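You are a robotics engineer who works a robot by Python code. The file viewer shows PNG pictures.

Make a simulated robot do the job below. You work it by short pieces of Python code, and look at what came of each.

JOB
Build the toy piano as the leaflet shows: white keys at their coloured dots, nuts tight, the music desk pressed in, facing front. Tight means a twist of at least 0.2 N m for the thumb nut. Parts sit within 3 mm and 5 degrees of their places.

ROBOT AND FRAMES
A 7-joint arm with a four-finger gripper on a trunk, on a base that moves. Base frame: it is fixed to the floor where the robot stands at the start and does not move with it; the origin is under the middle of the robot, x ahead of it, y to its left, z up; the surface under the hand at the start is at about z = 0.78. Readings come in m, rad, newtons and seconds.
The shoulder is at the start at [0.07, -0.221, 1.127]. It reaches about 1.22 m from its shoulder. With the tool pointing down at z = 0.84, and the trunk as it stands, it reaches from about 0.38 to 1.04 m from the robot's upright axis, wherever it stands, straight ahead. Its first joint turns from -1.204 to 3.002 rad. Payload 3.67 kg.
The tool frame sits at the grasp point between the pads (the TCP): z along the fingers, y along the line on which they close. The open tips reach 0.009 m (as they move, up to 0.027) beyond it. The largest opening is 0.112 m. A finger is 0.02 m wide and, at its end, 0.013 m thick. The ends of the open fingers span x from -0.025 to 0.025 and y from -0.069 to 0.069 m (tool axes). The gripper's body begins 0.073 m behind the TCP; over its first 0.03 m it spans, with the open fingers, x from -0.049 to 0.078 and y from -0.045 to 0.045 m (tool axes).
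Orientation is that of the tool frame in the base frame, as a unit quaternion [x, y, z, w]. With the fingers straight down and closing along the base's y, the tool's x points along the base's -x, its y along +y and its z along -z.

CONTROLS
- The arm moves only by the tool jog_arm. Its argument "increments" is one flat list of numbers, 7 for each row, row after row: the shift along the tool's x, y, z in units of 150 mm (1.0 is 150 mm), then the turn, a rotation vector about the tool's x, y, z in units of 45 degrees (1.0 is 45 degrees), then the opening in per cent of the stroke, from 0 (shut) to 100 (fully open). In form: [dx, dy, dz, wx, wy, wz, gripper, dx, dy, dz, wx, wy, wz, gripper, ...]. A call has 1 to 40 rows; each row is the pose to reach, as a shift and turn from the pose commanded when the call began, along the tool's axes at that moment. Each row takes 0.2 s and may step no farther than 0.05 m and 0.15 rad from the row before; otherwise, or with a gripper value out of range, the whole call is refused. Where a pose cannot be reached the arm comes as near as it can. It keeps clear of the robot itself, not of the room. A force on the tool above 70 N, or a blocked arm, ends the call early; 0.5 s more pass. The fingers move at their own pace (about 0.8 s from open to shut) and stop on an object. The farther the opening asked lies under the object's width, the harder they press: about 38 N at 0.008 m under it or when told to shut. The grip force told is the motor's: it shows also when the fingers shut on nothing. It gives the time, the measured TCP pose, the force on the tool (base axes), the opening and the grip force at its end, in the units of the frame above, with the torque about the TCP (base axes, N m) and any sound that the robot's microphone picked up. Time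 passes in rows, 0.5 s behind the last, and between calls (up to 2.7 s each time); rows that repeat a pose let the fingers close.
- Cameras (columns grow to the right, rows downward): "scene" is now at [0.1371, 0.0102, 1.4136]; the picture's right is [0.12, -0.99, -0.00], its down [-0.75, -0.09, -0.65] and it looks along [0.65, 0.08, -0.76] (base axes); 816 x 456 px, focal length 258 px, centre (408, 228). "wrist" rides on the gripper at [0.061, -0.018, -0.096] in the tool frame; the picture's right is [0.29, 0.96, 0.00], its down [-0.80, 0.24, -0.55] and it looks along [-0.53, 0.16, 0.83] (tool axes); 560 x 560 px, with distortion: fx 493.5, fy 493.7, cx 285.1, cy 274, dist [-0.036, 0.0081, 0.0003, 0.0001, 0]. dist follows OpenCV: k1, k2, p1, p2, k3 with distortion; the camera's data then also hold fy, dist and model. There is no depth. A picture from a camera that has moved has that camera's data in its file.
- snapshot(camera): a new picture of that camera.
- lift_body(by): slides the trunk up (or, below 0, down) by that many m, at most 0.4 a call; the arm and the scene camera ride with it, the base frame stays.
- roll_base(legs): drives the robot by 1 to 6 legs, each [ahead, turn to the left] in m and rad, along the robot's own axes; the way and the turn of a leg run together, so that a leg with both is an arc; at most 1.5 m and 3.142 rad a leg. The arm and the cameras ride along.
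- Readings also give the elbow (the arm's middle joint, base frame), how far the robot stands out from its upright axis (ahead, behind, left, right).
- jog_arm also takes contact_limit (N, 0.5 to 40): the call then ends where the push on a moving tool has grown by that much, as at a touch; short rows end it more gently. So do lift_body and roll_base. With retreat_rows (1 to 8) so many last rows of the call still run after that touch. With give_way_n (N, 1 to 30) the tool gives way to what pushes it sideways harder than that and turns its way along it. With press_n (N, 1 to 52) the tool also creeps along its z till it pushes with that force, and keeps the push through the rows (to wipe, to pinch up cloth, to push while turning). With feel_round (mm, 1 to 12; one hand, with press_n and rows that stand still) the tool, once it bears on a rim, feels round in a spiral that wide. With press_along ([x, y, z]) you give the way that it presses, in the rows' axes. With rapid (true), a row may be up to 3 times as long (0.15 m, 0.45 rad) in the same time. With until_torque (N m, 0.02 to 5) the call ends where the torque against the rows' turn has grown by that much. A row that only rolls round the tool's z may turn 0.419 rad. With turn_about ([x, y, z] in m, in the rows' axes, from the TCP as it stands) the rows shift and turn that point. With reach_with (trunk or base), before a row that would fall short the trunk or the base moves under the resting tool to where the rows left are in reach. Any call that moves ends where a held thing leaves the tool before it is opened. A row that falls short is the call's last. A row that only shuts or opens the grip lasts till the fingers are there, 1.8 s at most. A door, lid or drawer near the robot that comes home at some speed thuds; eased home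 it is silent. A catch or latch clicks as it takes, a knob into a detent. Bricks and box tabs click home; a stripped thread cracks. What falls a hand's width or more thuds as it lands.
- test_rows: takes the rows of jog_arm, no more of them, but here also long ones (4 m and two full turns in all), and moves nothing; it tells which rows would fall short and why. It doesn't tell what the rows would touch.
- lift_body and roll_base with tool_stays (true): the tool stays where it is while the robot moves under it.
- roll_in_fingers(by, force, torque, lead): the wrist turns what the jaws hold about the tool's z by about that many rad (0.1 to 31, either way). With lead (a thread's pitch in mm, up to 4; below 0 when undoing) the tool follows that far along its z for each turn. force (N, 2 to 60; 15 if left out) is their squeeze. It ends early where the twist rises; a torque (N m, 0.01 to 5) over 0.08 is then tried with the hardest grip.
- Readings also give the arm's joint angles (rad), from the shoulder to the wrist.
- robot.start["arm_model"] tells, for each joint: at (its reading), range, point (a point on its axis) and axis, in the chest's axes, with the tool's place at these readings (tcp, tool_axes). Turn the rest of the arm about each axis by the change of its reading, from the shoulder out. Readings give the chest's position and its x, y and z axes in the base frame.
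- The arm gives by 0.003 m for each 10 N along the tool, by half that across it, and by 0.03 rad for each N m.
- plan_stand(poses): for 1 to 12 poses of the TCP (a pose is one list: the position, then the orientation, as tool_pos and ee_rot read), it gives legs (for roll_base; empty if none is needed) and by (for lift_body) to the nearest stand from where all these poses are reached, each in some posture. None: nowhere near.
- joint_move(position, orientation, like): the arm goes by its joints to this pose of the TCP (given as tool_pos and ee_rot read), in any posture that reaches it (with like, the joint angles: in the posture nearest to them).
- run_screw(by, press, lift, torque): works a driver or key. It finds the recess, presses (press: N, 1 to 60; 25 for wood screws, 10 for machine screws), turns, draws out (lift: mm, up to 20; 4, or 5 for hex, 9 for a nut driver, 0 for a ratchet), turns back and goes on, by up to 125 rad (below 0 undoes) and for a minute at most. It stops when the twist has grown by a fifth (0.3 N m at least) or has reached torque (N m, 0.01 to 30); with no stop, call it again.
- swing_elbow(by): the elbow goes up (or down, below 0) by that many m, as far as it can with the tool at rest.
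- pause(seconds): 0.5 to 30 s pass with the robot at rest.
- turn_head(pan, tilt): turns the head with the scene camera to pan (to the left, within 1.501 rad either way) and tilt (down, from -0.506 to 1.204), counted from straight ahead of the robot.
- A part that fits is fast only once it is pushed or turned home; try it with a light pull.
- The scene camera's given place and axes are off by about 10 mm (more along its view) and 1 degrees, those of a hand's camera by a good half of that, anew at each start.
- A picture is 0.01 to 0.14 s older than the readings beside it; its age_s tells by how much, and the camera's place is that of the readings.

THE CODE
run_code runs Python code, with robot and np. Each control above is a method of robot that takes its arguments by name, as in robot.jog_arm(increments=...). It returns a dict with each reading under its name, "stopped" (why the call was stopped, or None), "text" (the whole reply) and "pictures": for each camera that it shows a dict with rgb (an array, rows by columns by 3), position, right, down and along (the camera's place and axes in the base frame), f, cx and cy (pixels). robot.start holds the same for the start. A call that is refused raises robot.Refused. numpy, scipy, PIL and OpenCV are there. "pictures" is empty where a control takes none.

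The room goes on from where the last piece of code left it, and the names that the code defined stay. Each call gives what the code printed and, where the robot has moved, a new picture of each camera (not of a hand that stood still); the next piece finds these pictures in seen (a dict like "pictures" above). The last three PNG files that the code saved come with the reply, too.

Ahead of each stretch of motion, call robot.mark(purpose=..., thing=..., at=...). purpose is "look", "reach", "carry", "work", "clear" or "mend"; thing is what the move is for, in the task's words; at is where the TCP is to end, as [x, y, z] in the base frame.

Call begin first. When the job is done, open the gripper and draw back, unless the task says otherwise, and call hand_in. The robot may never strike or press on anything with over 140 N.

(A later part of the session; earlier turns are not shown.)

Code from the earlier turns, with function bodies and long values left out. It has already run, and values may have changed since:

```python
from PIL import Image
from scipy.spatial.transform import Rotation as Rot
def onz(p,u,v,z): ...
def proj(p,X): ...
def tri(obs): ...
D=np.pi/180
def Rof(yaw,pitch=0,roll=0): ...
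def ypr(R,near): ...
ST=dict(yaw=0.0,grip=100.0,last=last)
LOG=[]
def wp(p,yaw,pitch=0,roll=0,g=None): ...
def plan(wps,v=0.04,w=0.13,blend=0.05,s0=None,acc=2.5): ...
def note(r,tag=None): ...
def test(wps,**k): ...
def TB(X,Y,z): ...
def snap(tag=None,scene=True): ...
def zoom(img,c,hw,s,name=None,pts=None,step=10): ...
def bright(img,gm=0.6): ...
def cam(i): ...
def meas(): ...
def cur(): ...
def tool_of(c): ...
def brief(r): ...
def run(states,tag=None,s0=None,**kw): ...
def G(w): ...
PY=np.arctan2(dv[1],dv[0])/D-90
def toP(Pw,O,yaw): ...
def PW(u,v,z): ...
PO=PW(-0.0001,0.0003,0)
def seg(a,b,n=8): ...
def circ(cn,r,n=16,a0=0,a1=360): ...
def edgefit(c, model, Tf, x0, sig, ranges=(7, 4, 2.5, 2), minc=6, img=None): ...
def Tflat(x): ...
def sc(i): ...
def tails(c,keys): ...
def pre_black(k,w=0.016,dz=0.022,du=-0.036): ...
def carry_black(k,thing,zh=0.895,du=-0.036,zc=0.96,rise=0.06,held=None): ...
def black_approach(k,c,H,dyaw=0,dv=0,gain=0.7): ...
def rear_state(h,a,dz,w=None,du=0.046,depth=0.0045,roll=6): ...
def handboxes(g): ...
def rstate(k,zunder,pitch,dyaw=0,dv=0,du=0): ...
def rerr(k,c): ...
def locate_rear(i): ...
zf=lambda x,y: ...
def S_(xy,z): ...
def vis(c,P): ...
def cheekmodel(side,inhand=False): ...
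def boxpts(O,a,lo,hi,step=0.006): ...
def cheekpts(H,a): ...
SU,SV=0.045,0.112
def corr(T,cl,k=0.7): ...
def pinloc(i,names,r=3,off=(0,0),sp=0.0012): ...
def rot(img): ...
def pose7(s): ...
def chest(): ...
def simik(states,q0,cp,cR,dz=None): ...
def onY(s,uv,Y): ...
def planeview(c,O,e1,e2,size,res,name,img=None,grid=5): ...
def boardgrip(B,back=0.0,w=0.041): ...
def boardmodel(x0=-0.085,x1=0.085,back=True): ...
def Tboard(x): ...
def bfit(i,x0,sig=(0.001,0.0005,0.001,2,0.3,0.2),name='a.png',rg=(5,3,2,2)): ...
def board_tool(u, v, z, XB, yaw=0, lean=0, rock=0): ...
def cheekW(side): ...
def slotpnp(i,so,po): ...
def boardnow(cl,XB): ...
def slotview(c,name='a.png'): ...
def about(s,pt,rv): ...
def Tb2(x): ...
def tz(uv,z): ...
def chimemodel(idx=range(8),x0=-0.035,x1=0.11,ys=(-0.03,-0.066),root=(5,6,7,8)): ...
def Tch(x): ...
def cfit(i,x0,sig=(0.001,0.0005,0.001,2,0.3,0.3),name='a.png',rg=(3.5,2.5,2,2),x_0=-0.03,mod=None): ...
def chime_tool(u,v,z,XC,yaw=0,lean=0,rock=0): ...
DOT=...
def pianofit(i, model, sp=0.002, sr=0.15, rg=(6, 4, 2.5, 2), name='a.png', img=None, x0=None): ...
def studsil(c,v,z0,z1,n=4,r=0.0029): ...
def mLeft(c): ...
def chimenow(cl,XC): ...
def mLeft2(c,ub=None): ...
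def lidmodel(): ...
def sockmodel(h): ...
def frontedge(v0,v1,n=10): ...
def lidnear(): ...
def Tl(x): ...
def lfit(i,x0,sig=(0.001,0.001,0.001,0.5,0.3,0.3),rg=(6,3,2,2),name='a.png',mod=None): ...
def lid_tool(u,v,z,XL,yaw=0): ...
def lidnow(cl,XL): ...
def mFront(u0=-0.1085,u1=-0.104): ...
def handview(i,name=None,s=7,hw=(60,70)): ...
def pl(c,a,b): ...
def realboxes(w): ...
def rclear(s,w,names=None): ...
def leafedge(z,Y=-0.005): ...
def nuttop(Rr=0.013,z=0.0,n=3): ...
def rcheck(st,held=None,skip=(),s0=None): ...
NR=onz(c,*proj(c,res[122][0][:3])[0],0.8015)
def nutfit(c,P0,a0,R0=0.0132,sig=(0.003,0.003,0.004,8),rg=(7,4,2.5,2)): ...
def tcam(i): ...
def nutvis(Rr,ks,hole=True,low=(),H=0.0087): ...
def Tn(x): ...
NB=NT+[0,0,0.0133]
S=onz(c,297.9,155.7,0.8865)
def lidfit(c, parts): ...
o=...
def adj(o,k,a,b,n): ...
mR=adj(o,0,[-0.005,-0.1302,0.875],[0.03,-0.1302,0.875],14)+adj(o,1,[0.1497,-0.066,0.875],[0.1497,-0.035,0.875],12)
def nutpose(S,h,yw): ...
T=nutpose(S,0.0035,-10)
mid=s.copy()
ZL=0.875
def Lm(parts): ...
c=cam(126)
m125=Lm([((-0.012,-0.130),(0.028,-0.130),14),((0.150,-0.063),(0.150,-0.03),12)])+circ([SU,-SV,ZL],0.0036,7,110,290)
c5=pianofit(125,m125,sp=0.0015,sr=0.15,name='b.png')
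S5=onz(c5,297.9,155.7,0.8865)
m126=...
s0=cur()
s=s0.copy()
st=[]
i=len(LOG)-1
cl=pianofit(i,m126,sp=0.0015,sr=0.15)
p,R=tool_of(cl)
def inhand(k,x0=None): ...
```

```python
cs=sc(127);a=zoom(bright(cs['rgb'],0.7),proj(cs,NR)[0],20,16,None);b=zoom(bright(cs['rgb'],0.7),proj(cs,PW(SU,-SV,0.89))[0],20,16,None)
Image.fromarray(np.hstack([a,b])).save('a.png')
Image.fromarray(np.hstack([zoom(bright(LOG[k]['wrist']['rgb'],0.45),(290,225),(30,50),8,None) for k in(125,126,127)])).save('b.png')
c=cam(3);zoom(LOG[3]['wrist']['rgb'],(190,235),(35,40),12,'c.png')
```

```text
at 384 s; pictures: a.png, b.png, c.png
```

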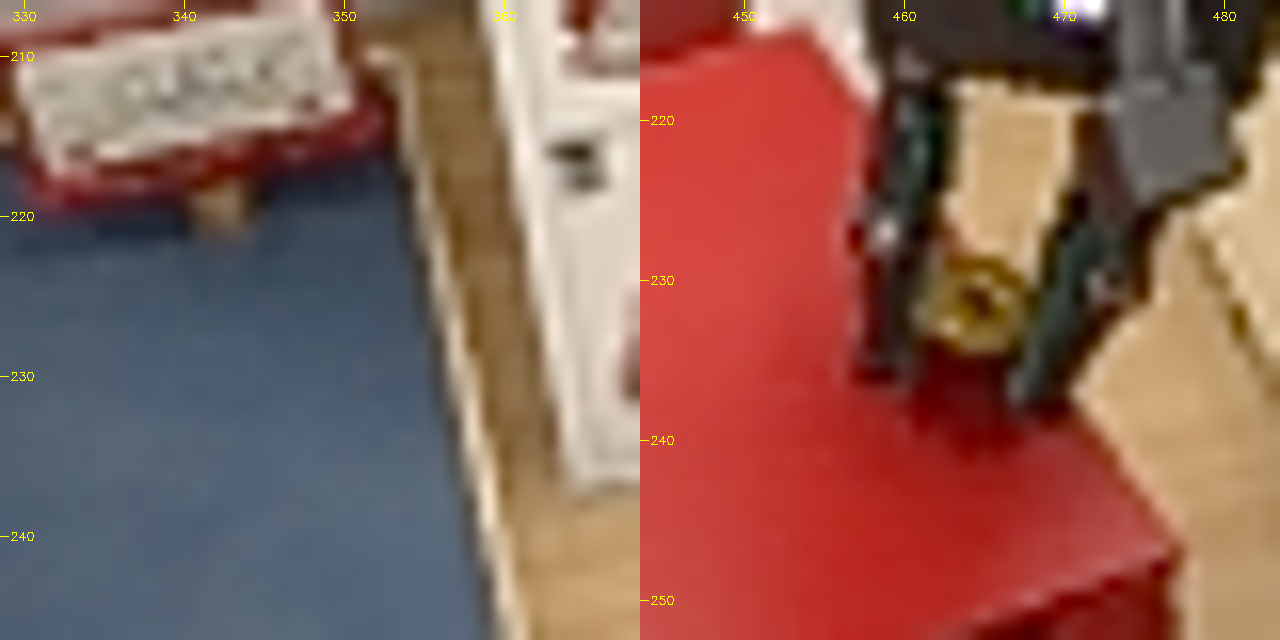

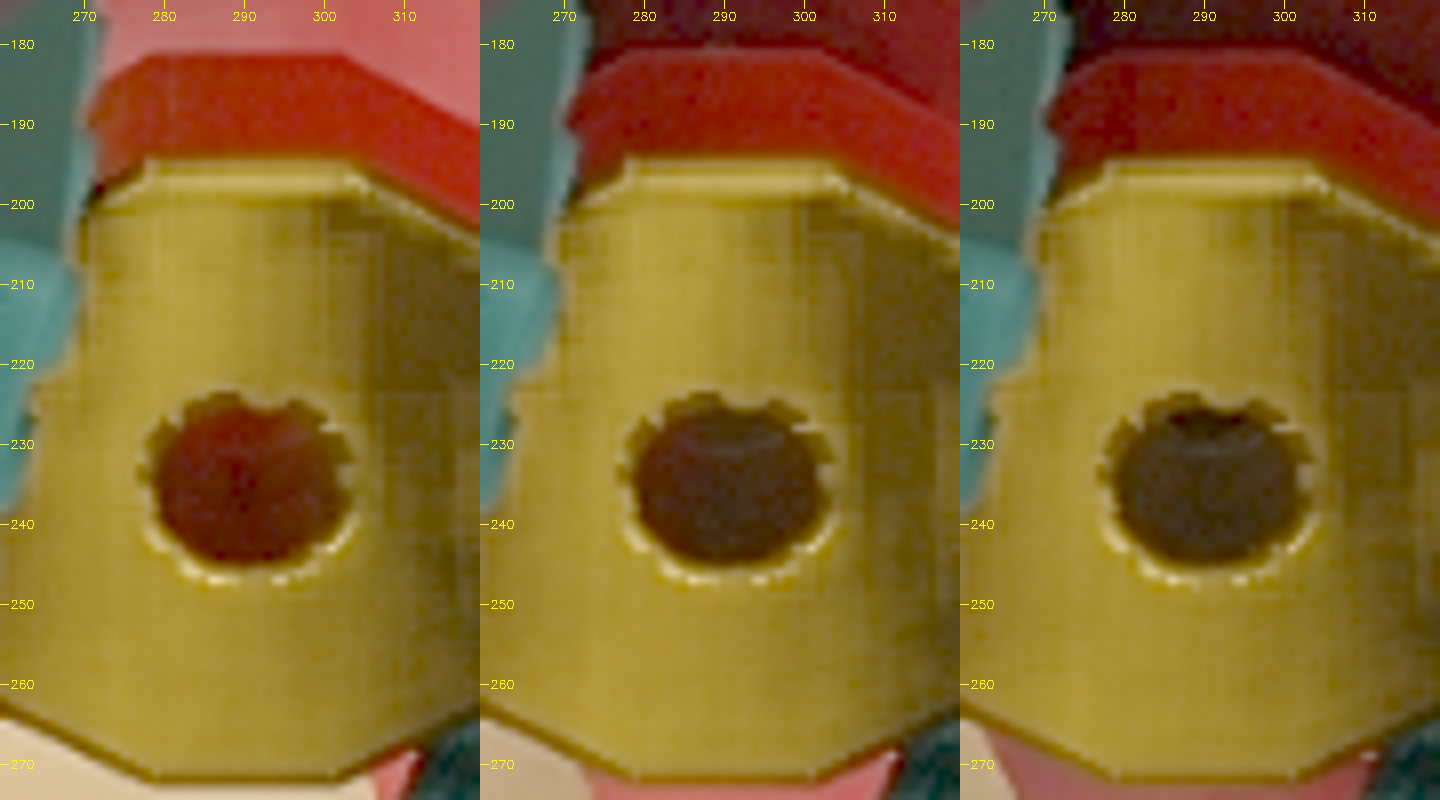

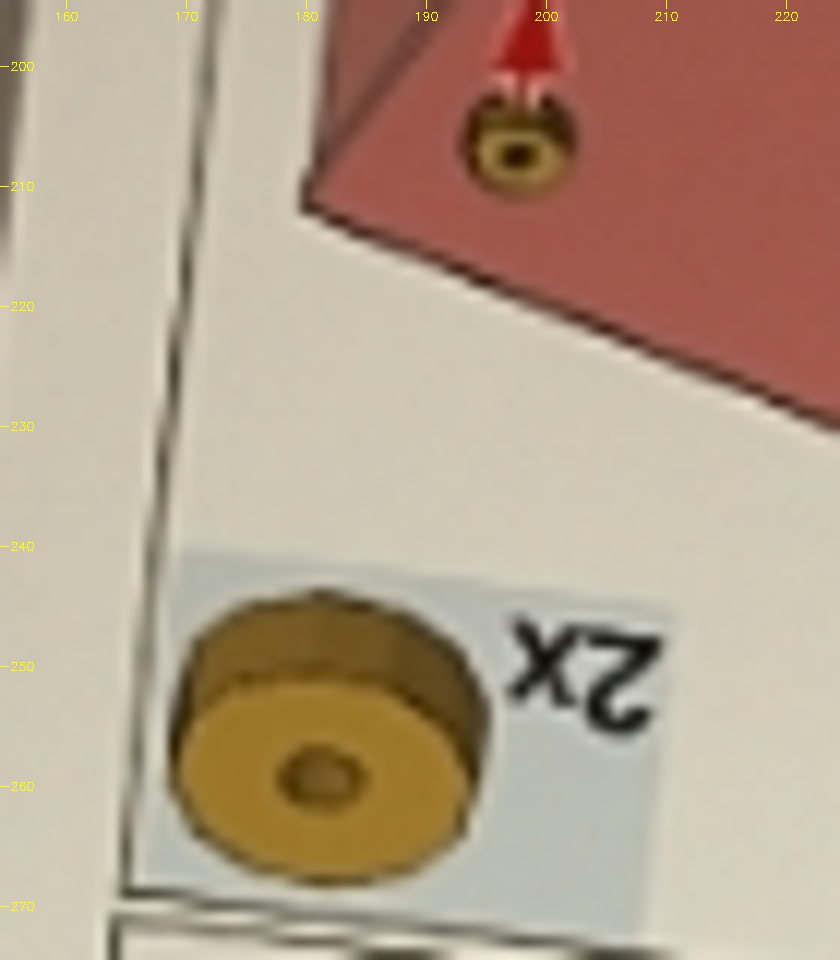

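```python
robot.mark(purpose="work",thing="thumb nut",at=list(PW(SU,-SV,0.908)))
s=cur();r=run([s]*5,press_n=4);snap('nutR_on');i=len(LOG)-1
cl=pianofit(i,m126,sp=0.0015,sr=0.15,name=None);p,R=tool_of(cl);print('nut bottom - stud tip',(p+R@NB-S5)*1000,ypr(R,0)/D);inhand(i)
Image.fromarray(np.hstack([zoom(bright(LOG[k]['wrist']['rgb'],0.45),(290,225),(30,50),8,None) for k in(126,127,i)])).save('b.png')
```

```text
t=384.8 pos=[ 0.7836 -0.0825  0.9134] ypr=[-9.87 -0.03  0.34] meas-cmd=[ 0.8 -1.8 -2.3][-0.05 -0.24  0.71] F=[-1.5, 1.7, 3.3] M=[0.0, 0.04, 0.04] w=0.023 gf=18.5 q=[1.888, 1.262, 0.777, 2.019, 1.44, 1.082, -1.698] elb=[0.62, -0.4772, 1.3603] chz=1.33 stop=None
   > mean force: [-0.79, 1.31, 2.07]
snap 128 nutR_on
fit [-0.45  0.66  0.44] [ 0.01 -0.    0.04] {'n': 35, 'N': 36, 'med': 0.07102693282152661, 'bad': 1} sd [0.11 0.18 0.29]
nut bottom - stud tip [-0.4476 -0.3773 -5.5559] [-9.6922 -0.1238  0.4028]
nut in hand [ 0.86 -0.51 19.75] [-2.1  0.3  3. ] 44 0.17 3
at 385 s; pictures: scene, wrist, b.png
```

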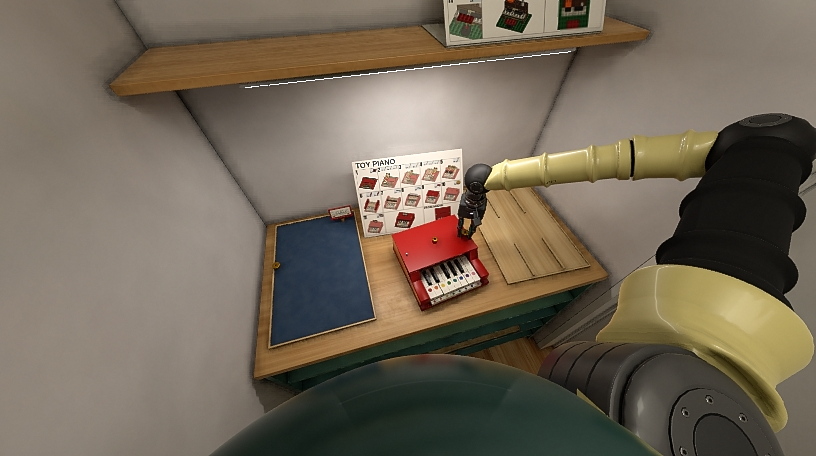

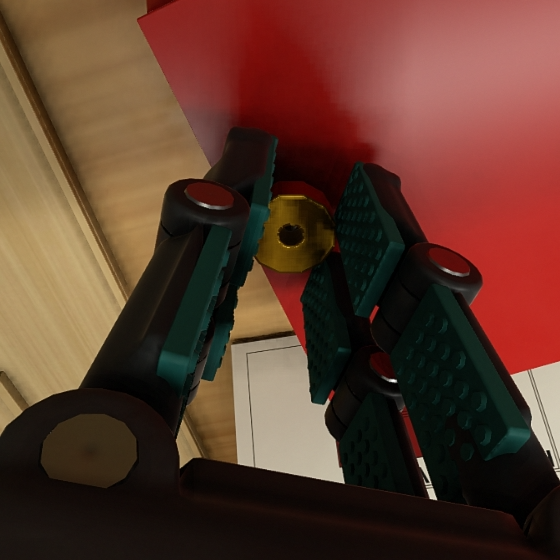

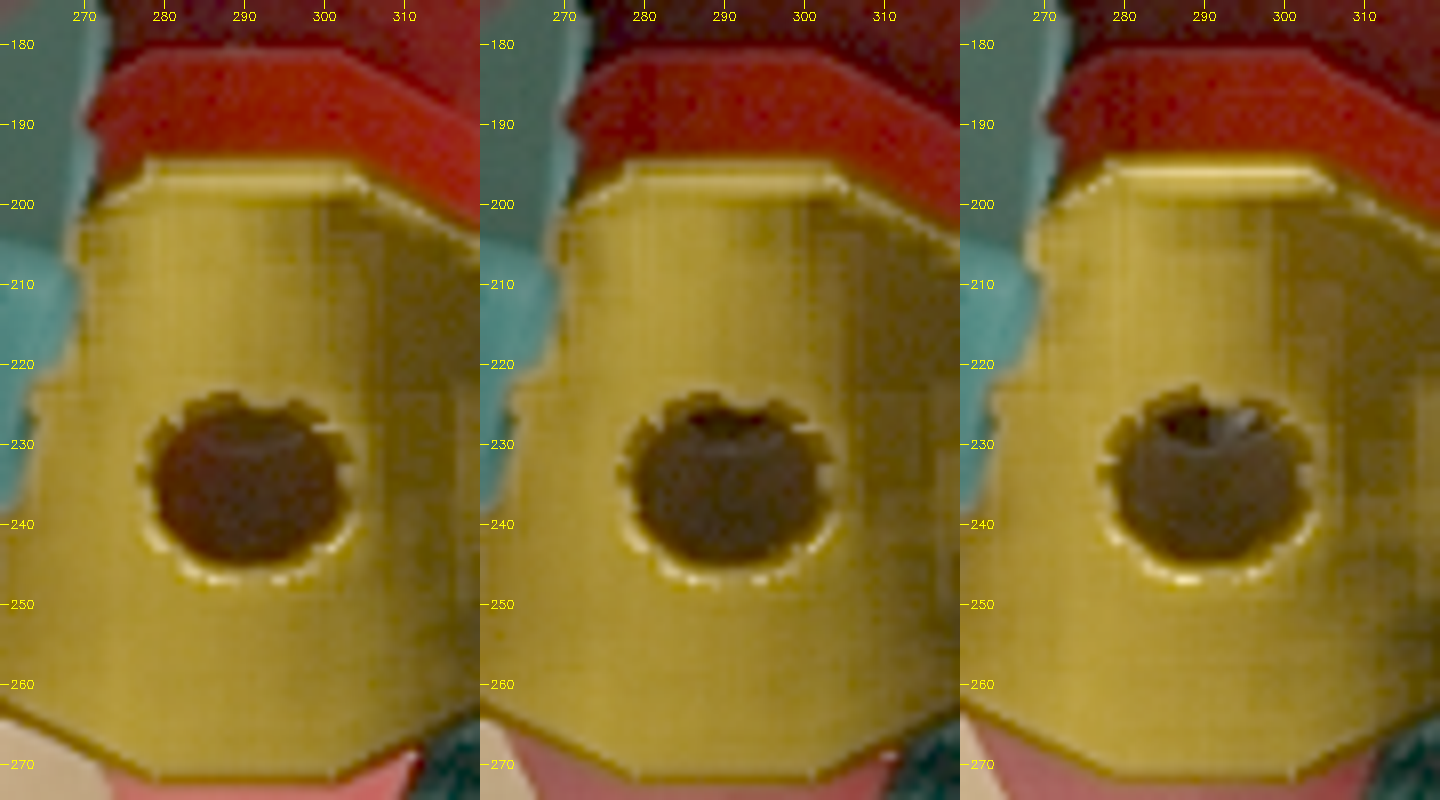

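```python
def spin(deg,step=18,**kw):
    n=int(np.ceil(abs(deg)/step))+1;t=np.linspace(0,1,n+1)[1:];f=0.25*(1-np.cos(np.pi*t))+0.5*t
    rows=sum([[0,0,0,0,0,deg*q/45,ST['grip']] for q in f],[])
    y0=ST['yaw'];r=robot.jog_arm(increments=rows,**kw)
    ST['yaw']=y0-deg*D*(1 if not r['stopped'] else 0.5);note(r);ST['cmd']=meas();brief(r);return r
r=spin(170,press_n=4,until_torque=0.15,turn_about=[0.0006,-0.0003,0.0]);snap('nutR_t1');i=len(LOG)-1
inhand(i);c=cam(i)
zoom(bright(c['rgb'],0.6),(280,280),280,2.4,'a.png',step=20)
Image.fromarray(np.hstack([zoom(bright(LOG[k]['wrist']['rgb'],0.45),(290,225),(30,50),8,None) for k in(128,i)])).save('b.png')
```

```text
t=387.7 pos=[ 0.7823 -0.0821  0.9122] ypr=[-179.89   -0.11   -0.34] meas-cmd=[0. 0. 0.][0. 0. 0.] F=[1.9, 0.6, 4.6] M=[0.0, -0.08, 0.01] w=0.023 gf=18.3 q=[1.874, 1.264, 0.792, 2.019, 1.435, 1.089, 1.271] elb=[0.6227, -0.4774, 1.3599] chz=1.33 stop=None
snap 129 nutR_t1
nut in hand [ 0.62 -0.74 20.03] [-2.3 -2.6  3. ] 44 0.21 1
at 388 s; pictures: scene, wrist, a.png, b.png
```

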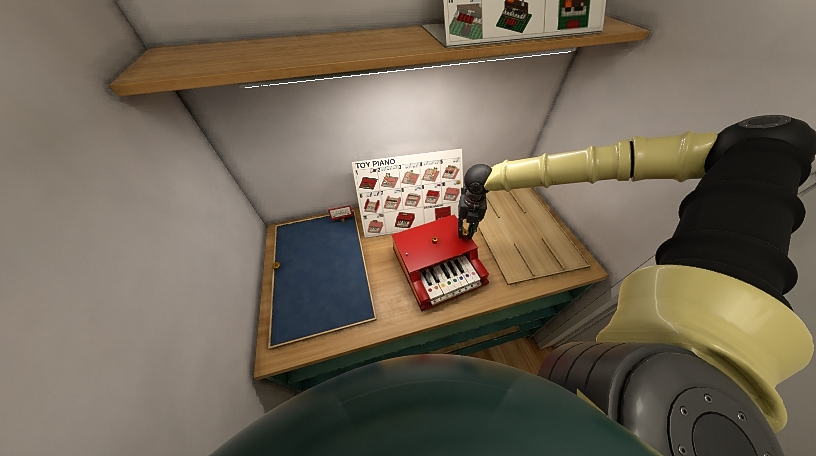

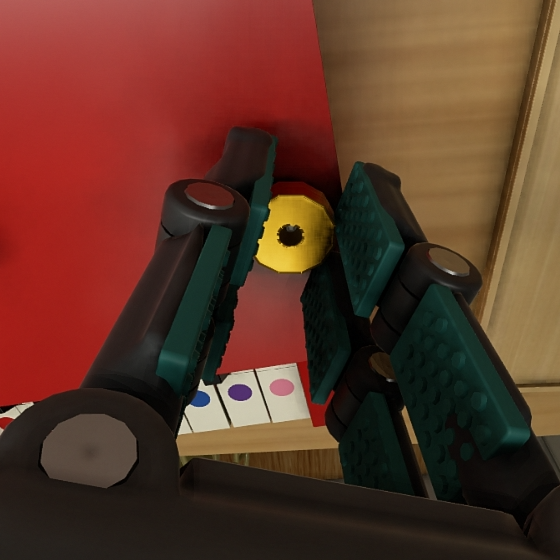

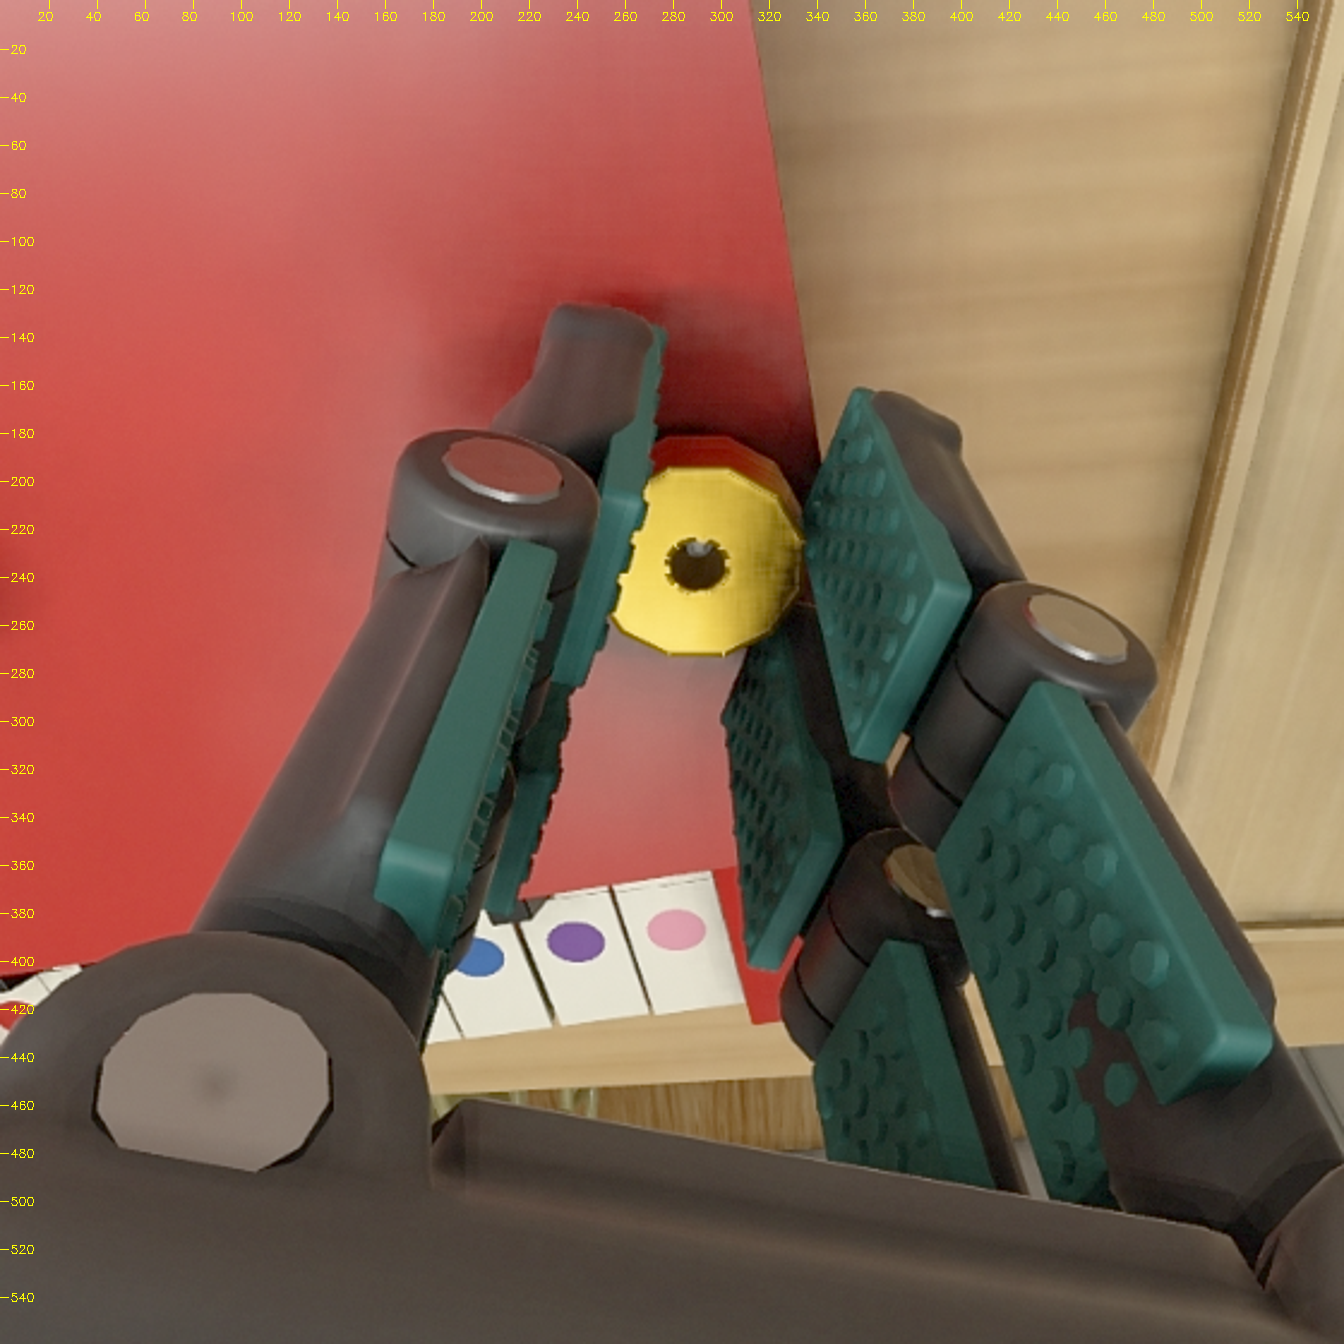

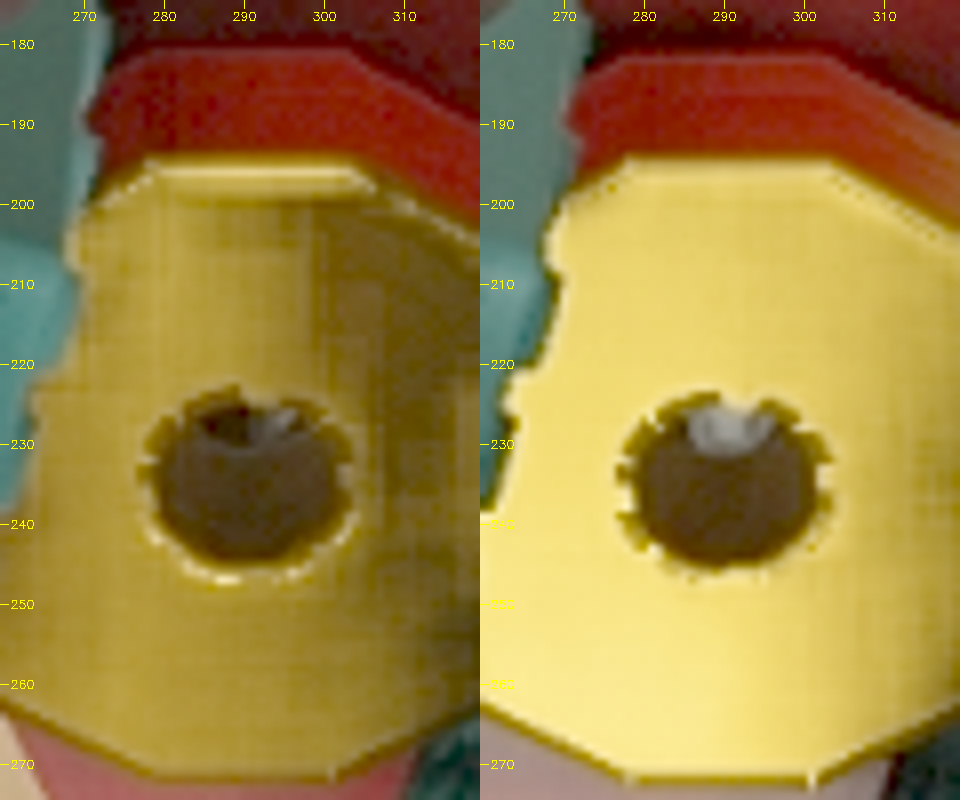

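```python
r=robot.roll_in_fingers(by=31,force=15,torque=0.35,lead=1.0)
note(r);ST['grip']=G(r['gripper_width']);ST['cmd']=meas();brief(r);snap('nutR_t2');i=len(LOG)-1;c=cam(i)
zoom(bright(c['rgb'],0.6),(290,230),100,6,'a.png',step=20)
```

```text
t=448.2 pos=[ 0.7828 -0.0836  0.9098] ypr=[-260.02   -0.67   -0.27] meas-cmd=[0. 0. 0.][0. 0. 0.] F=[-0.2, 0.4, -0.6] M=[0.0, -0.03, 0.01] w=0.0346 gf=0.0 q=[2.208, 1.002, 0.271, 2.019, 1.573, 0.78, 2.712] elb=[0.6576, -0.3924, 1.4754] chz=1.332 stop=None
   > mean force: [0.17, 0.22, -0.38]
   > fingers rolled: 20.246
   > strokes: 7
snap 130 nutR_t2
at 448 s; pictures: scene, wrist, a.png
```

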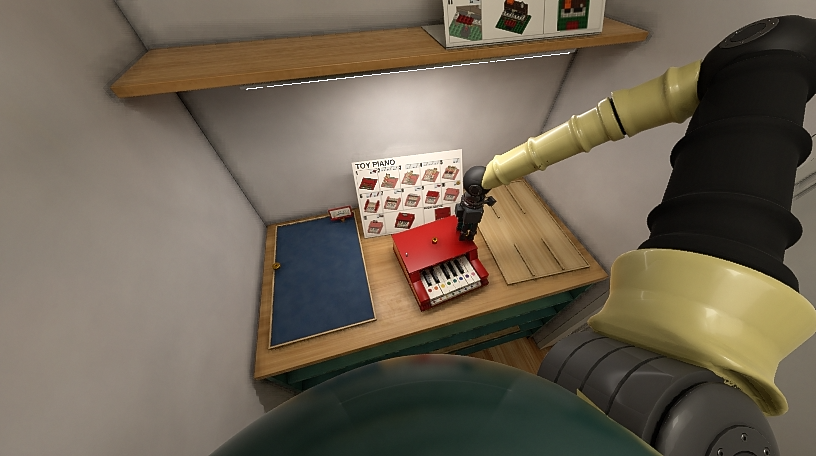

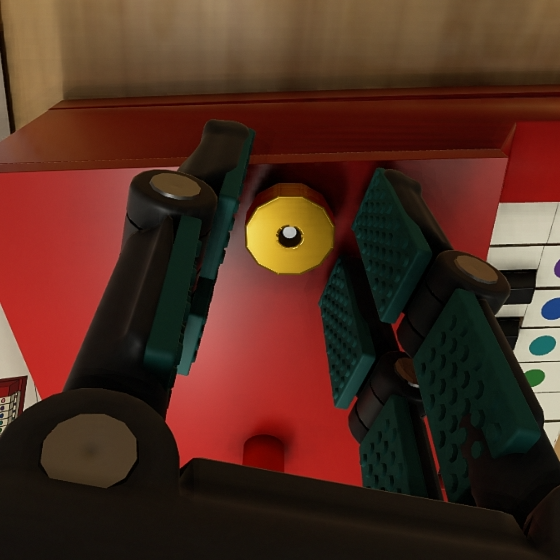

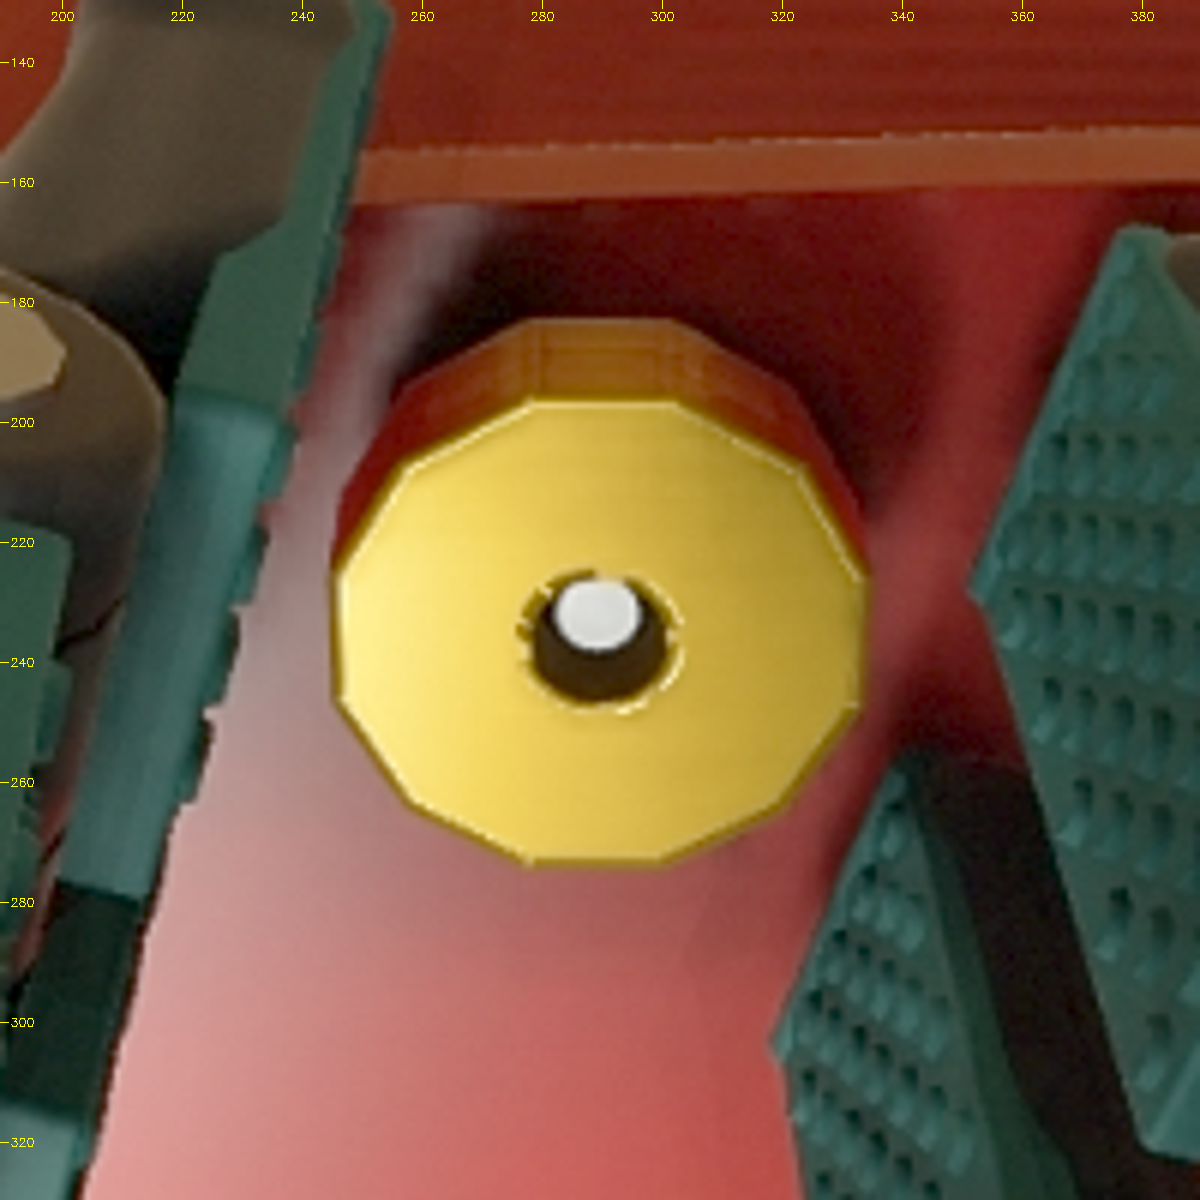

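```python
print(r['text'][-400:])
x,inf=edgefit(tcam(i),nutvis(0.01346,range(12),low=(11,0,1)),Tn,np.r_[0.0005,-0.0005,0.020,-2,0,0],[0.002,0.002,0.003,6,3,3],ranges=(4,2.5,2),minc=3);p,R=tool_of(cam(i));print(x[:3]*1000,x[3:],toP(p+R@x[:3],PO,PY))
r=robot.roll_in_fingers(by=20,force=15,torque=0.35,lead=1.0)
note(r);ST['grip']=G(r['gripper_width']);ST['cmd']=meas();brief(r);snap('nutR_t3');i=len(LOG)-1;c=cam(i)
zoom(bright(c['rgb'],0.6),(290,230),100,6,'a.png',step=20)
```

```text
8, 1.002, 0.271, 2.019, 1.573, 0.78, 2.712]
elbow: [0.6576, -0.3924, 1.4754]
trunk travel left (down, up): [-0.778, 0.062]
robot x, y, heading: [0.0518, 0.0172, 0.518]
stands out: [0.655, 0.28, 0.3, 0.754]
chest position: [0.0535, 0.0134, 1.332]
chest axes: [[0.8681, 0.4964, -0.0002], [-0.4964, 0.8681, 0.001], [0.0007, -0.0007, 1.0]]
head pan, tilt: [-0.421, 0.88]
fingers rolled: 20.246
strokes: 7
[-1.4406  0.2407 23.2918] [-1.5686  0.5449  1.317 ] [ 0.0458 -0.112   0.8867]
t=470.5 pos=[ 0.7811 -0.0818  0.9097] ypr=[-184.59   -0.23    0.11] meas-cmd=[0. 0. 0.][0. 0. 0.] F=[-0.1, 0.6, -0.1] M=[0.02, -0.01, -0.01] w=0.0346 gf=0.0 q=[2.267, 0.801, 0.075, 2.018, 1.731, 0.553, 1.354] elb=[0.67, -0.3143, 1.5398] chz=1.332 stop=the twist at the wrist rose to the torque asked for
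   > mean force: [0.51, 0.62, -0.28]
   > fingers rolled: 2.391
   > strokes: 3
   > stopped: the twist at the wrist rose to the torque asked for
snap 131 nutR_t3
at 471 s; pictures: scene, wrist, a.png
```

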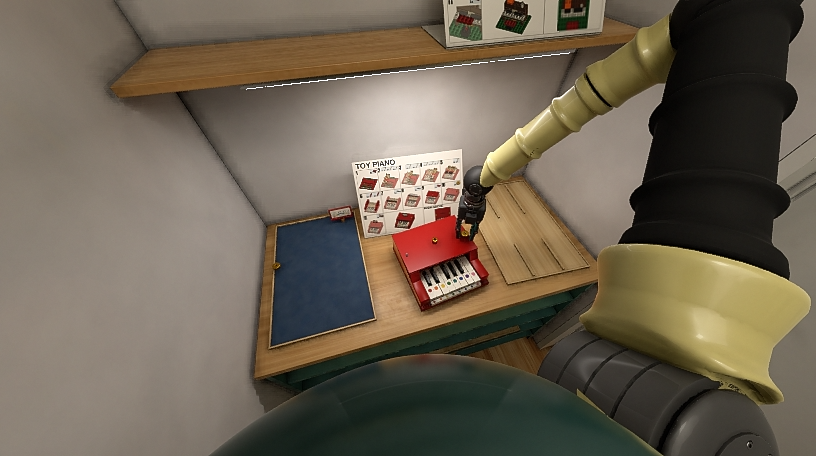

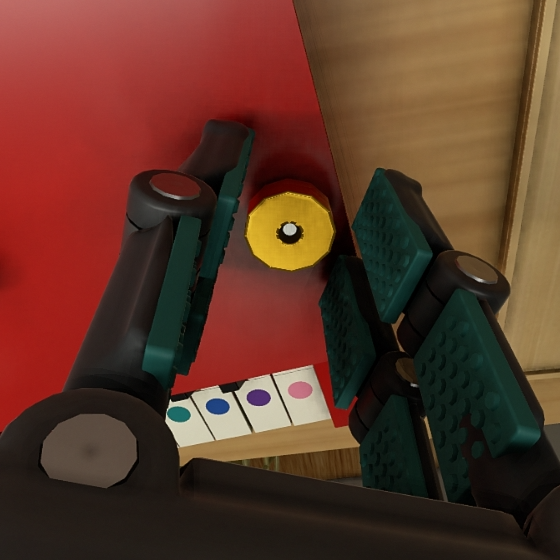

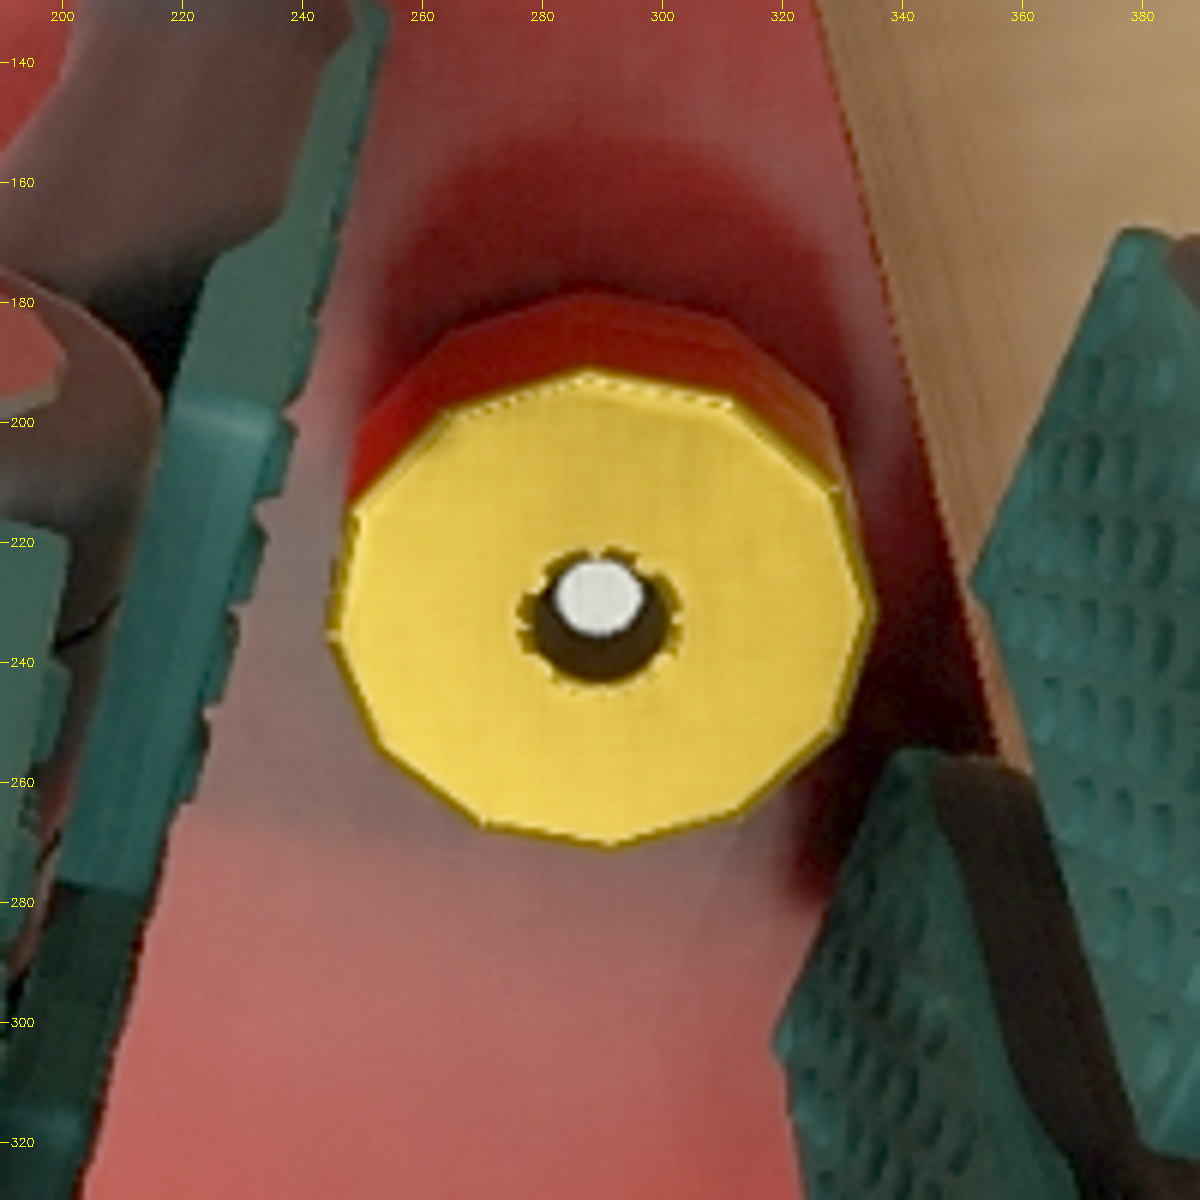

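```python
print(DOT)
def dots(ks): 
    return sum([circ([DOT[k][0],DOT[k][1],0.8265],0.0066,10) for k in ks],[])
c=cam(131);print(toP([onz(c,u,v,ZL) for u,v in((294,3),(340,195),(215,384),(320,364))],PO,PY))
c=cam(130);print(toP([onz(c,u,v,ZL) for u,v in((5,172),(506,158),(490,240),(5,315))],PO,PY))
```

```text
{'C': array([-0.0815,  0.0822,  0.8265]), 'D': array([-0.0814,  0.0595,  0.8265]), 'F': array([-0.0821,  0.0116,  0.8265]), 'G': array([-0.0818, -0.0113,  0.8265]), 'A': array([-0.0821, -0.0347,  0.8265]), 'B': array([-0.0818, -0.0588,  0.8265])}
[[ 0.1013 -0.1293  0.875 ]
 [ 0.0468 -0.1284  0.875 ]
 [-0.0187 -0.0622  0.875 ]
 [-0.0203 -0.105   0.875 ]]
[[ 0.1311 -0.1309  0.875 ]
 [-0.0192 -0.1298  0.875 ]
 [-0.0196 -0.102   0.875 ]
 [ 0.1497 -0.0772  0.875 ]]
at 471 s; pictures: none, as the robot has not moved
```

```python
m130=Lm([((0.128,-0.130),(0.075,-0.130),10),((0.052,-0.130),(0.02,-0.130),8),((0.0,-0.130),(-0.018,-0.130),5),((-0.020,-0.128),(-0.020,-0.102),8),((0.150,-0.072),(0.150,-0.050),8)])
c0=pianofit(130,m130,sp=0.0015,sr=0.3,name='b.png')
m131=Lm([((0.098,-0.130),(0.05,-0.130),12),((-0.020,-0.066),(-0.020,-0.102),8)])+sum([circ(DOT[k],0.0066,10) for k in 'AB'],[])
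c1=pianofit(131,m131,sp=0.0015,sr=0.3,name='a.png')
for cc in (c0,c1):
    best=None
    for a0 in(0,10,20):
        x,inf=edgefit(cc,nuttop(0.0134),Tflat,np.r_[PW(0.0458,-0.1123,0.888),a0],[0.002,0.002,0.003,10],ranges=(4,2.5,2))
        if best is None or inf['med']<best[1]['med']: best=(x,inf)
    print(toP(best[0][:3],PO,PY),best[1]['med'])
X,e=tri([(c0,289.3,235.5),(c1,289.5,232.7)]);print('hole',toP(X,PO,PY),e)
X,e=tri([(c0,289.4,231.8),(c1,289.5,229.2)]);print('stud tip',toP(X,PO,PY),e)
NL=TB(0.7955,0.3295,0.8015)
s=cur();up=s.copy();up[2]+=0.04
W=[up,wp(TB(0.72,-0.15,0.965),-175,g=G(0.036)),wp(TB(0.78,0.25,0.94),-160),wp(TB(0.7955,0.318,0.872),-159)]
st=plan(W,blend=0.06,v=0.045);print(len(st),rcheck(st,skip=('studs',)));test(W,blend=0.06,v=0.045)
o=simik(st,ST['last']['joint angles'],*chest())
for q in o[::3]+o[-1:]: print(q[0].round(2),q[1].round(3),q[2].round(3))
```

```text
fit [-0.32  0.11  0.54] [-0.03 -0.2   0.18] {'n': 39, 'N': 39, 'med': 0.11799110239315379, 'bad': 1} sd [0.45 0.16 0.3 ]
fit [-0.54 -1.47 -1.19] [-0.11  0.27 -0.16] {'n': 40, 'N': 40, 'med': 0.139080986790299, 'bad': 1} sd [0.66 0.4  0.85]
[ 0.0457 -0.1112  0.886 ] 0.12668221258313705
[ 0.0429 -0.1123  0.8844] 0.28555006430219276
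hole [ 0.0457 -0.1131  0.8894] [array([0.2248, 0.328 ]), array([ 0.2223, -0.3389])]
stud tip [ 0.0456 -0.1131  0.8872] [array([0.2569, 0.3738]), array([ 0.2541, -0.386 ])]
19 {'hammers': 0.0376, 'wallL': 0.0214, 'cheekLp': 0.0664, 'cheekRp': 0.016, 'board': 0.0231, 'chimeP': 0.0161, 'lid': 0.0078}
19 every row is in reach
[2.29 0.8  0.07 2.03 1.74 0.56 1.35] [ 0.508 -0.537  1.543] [ 0.699 -0.355  1.14 ]
[2.28 0.68 0.2  2.07 1.79 0.6  1.41] [ 0.536 -0.482  1.57 ] [ 0.708 -0.262  1.178]
[2.18 0.49 0.38 2.03 1.85 0.62 1.48] [ 0.589 -0.385  1.57 ] [ 0.723 -0.13   1.184]
[2.07 0.31 0.54 1.9  1.93 0.67 1.48] [ 0.628 -0.285  1.546] [0.743 0.002 1.177]
[1.97 0.14 0.68 1.7  2.01 0.76 1.42] [ 0.648 -0.189  1.506] [0.762 0.134 1.169]
[ 1.84 -0.04  0.77  1.41  2.08  0.87  1.32] [ 0.652 -0.092  1.442] [0.783 0.263 1.144]
[ 1.71 -0.14  0.78  1.21  2.08  0.9   1.26] [ 0.647 -0.04   1.378] [0.795 0.318 1.094]
[ 1.71 -0.14  0.78  1.21  2.08  0.9   1.26] [ 0.647 -0.04   1.378] [0.795 0.318 1.094]
at 471 s; pictures: scene, wrist, b.png, a.png
```

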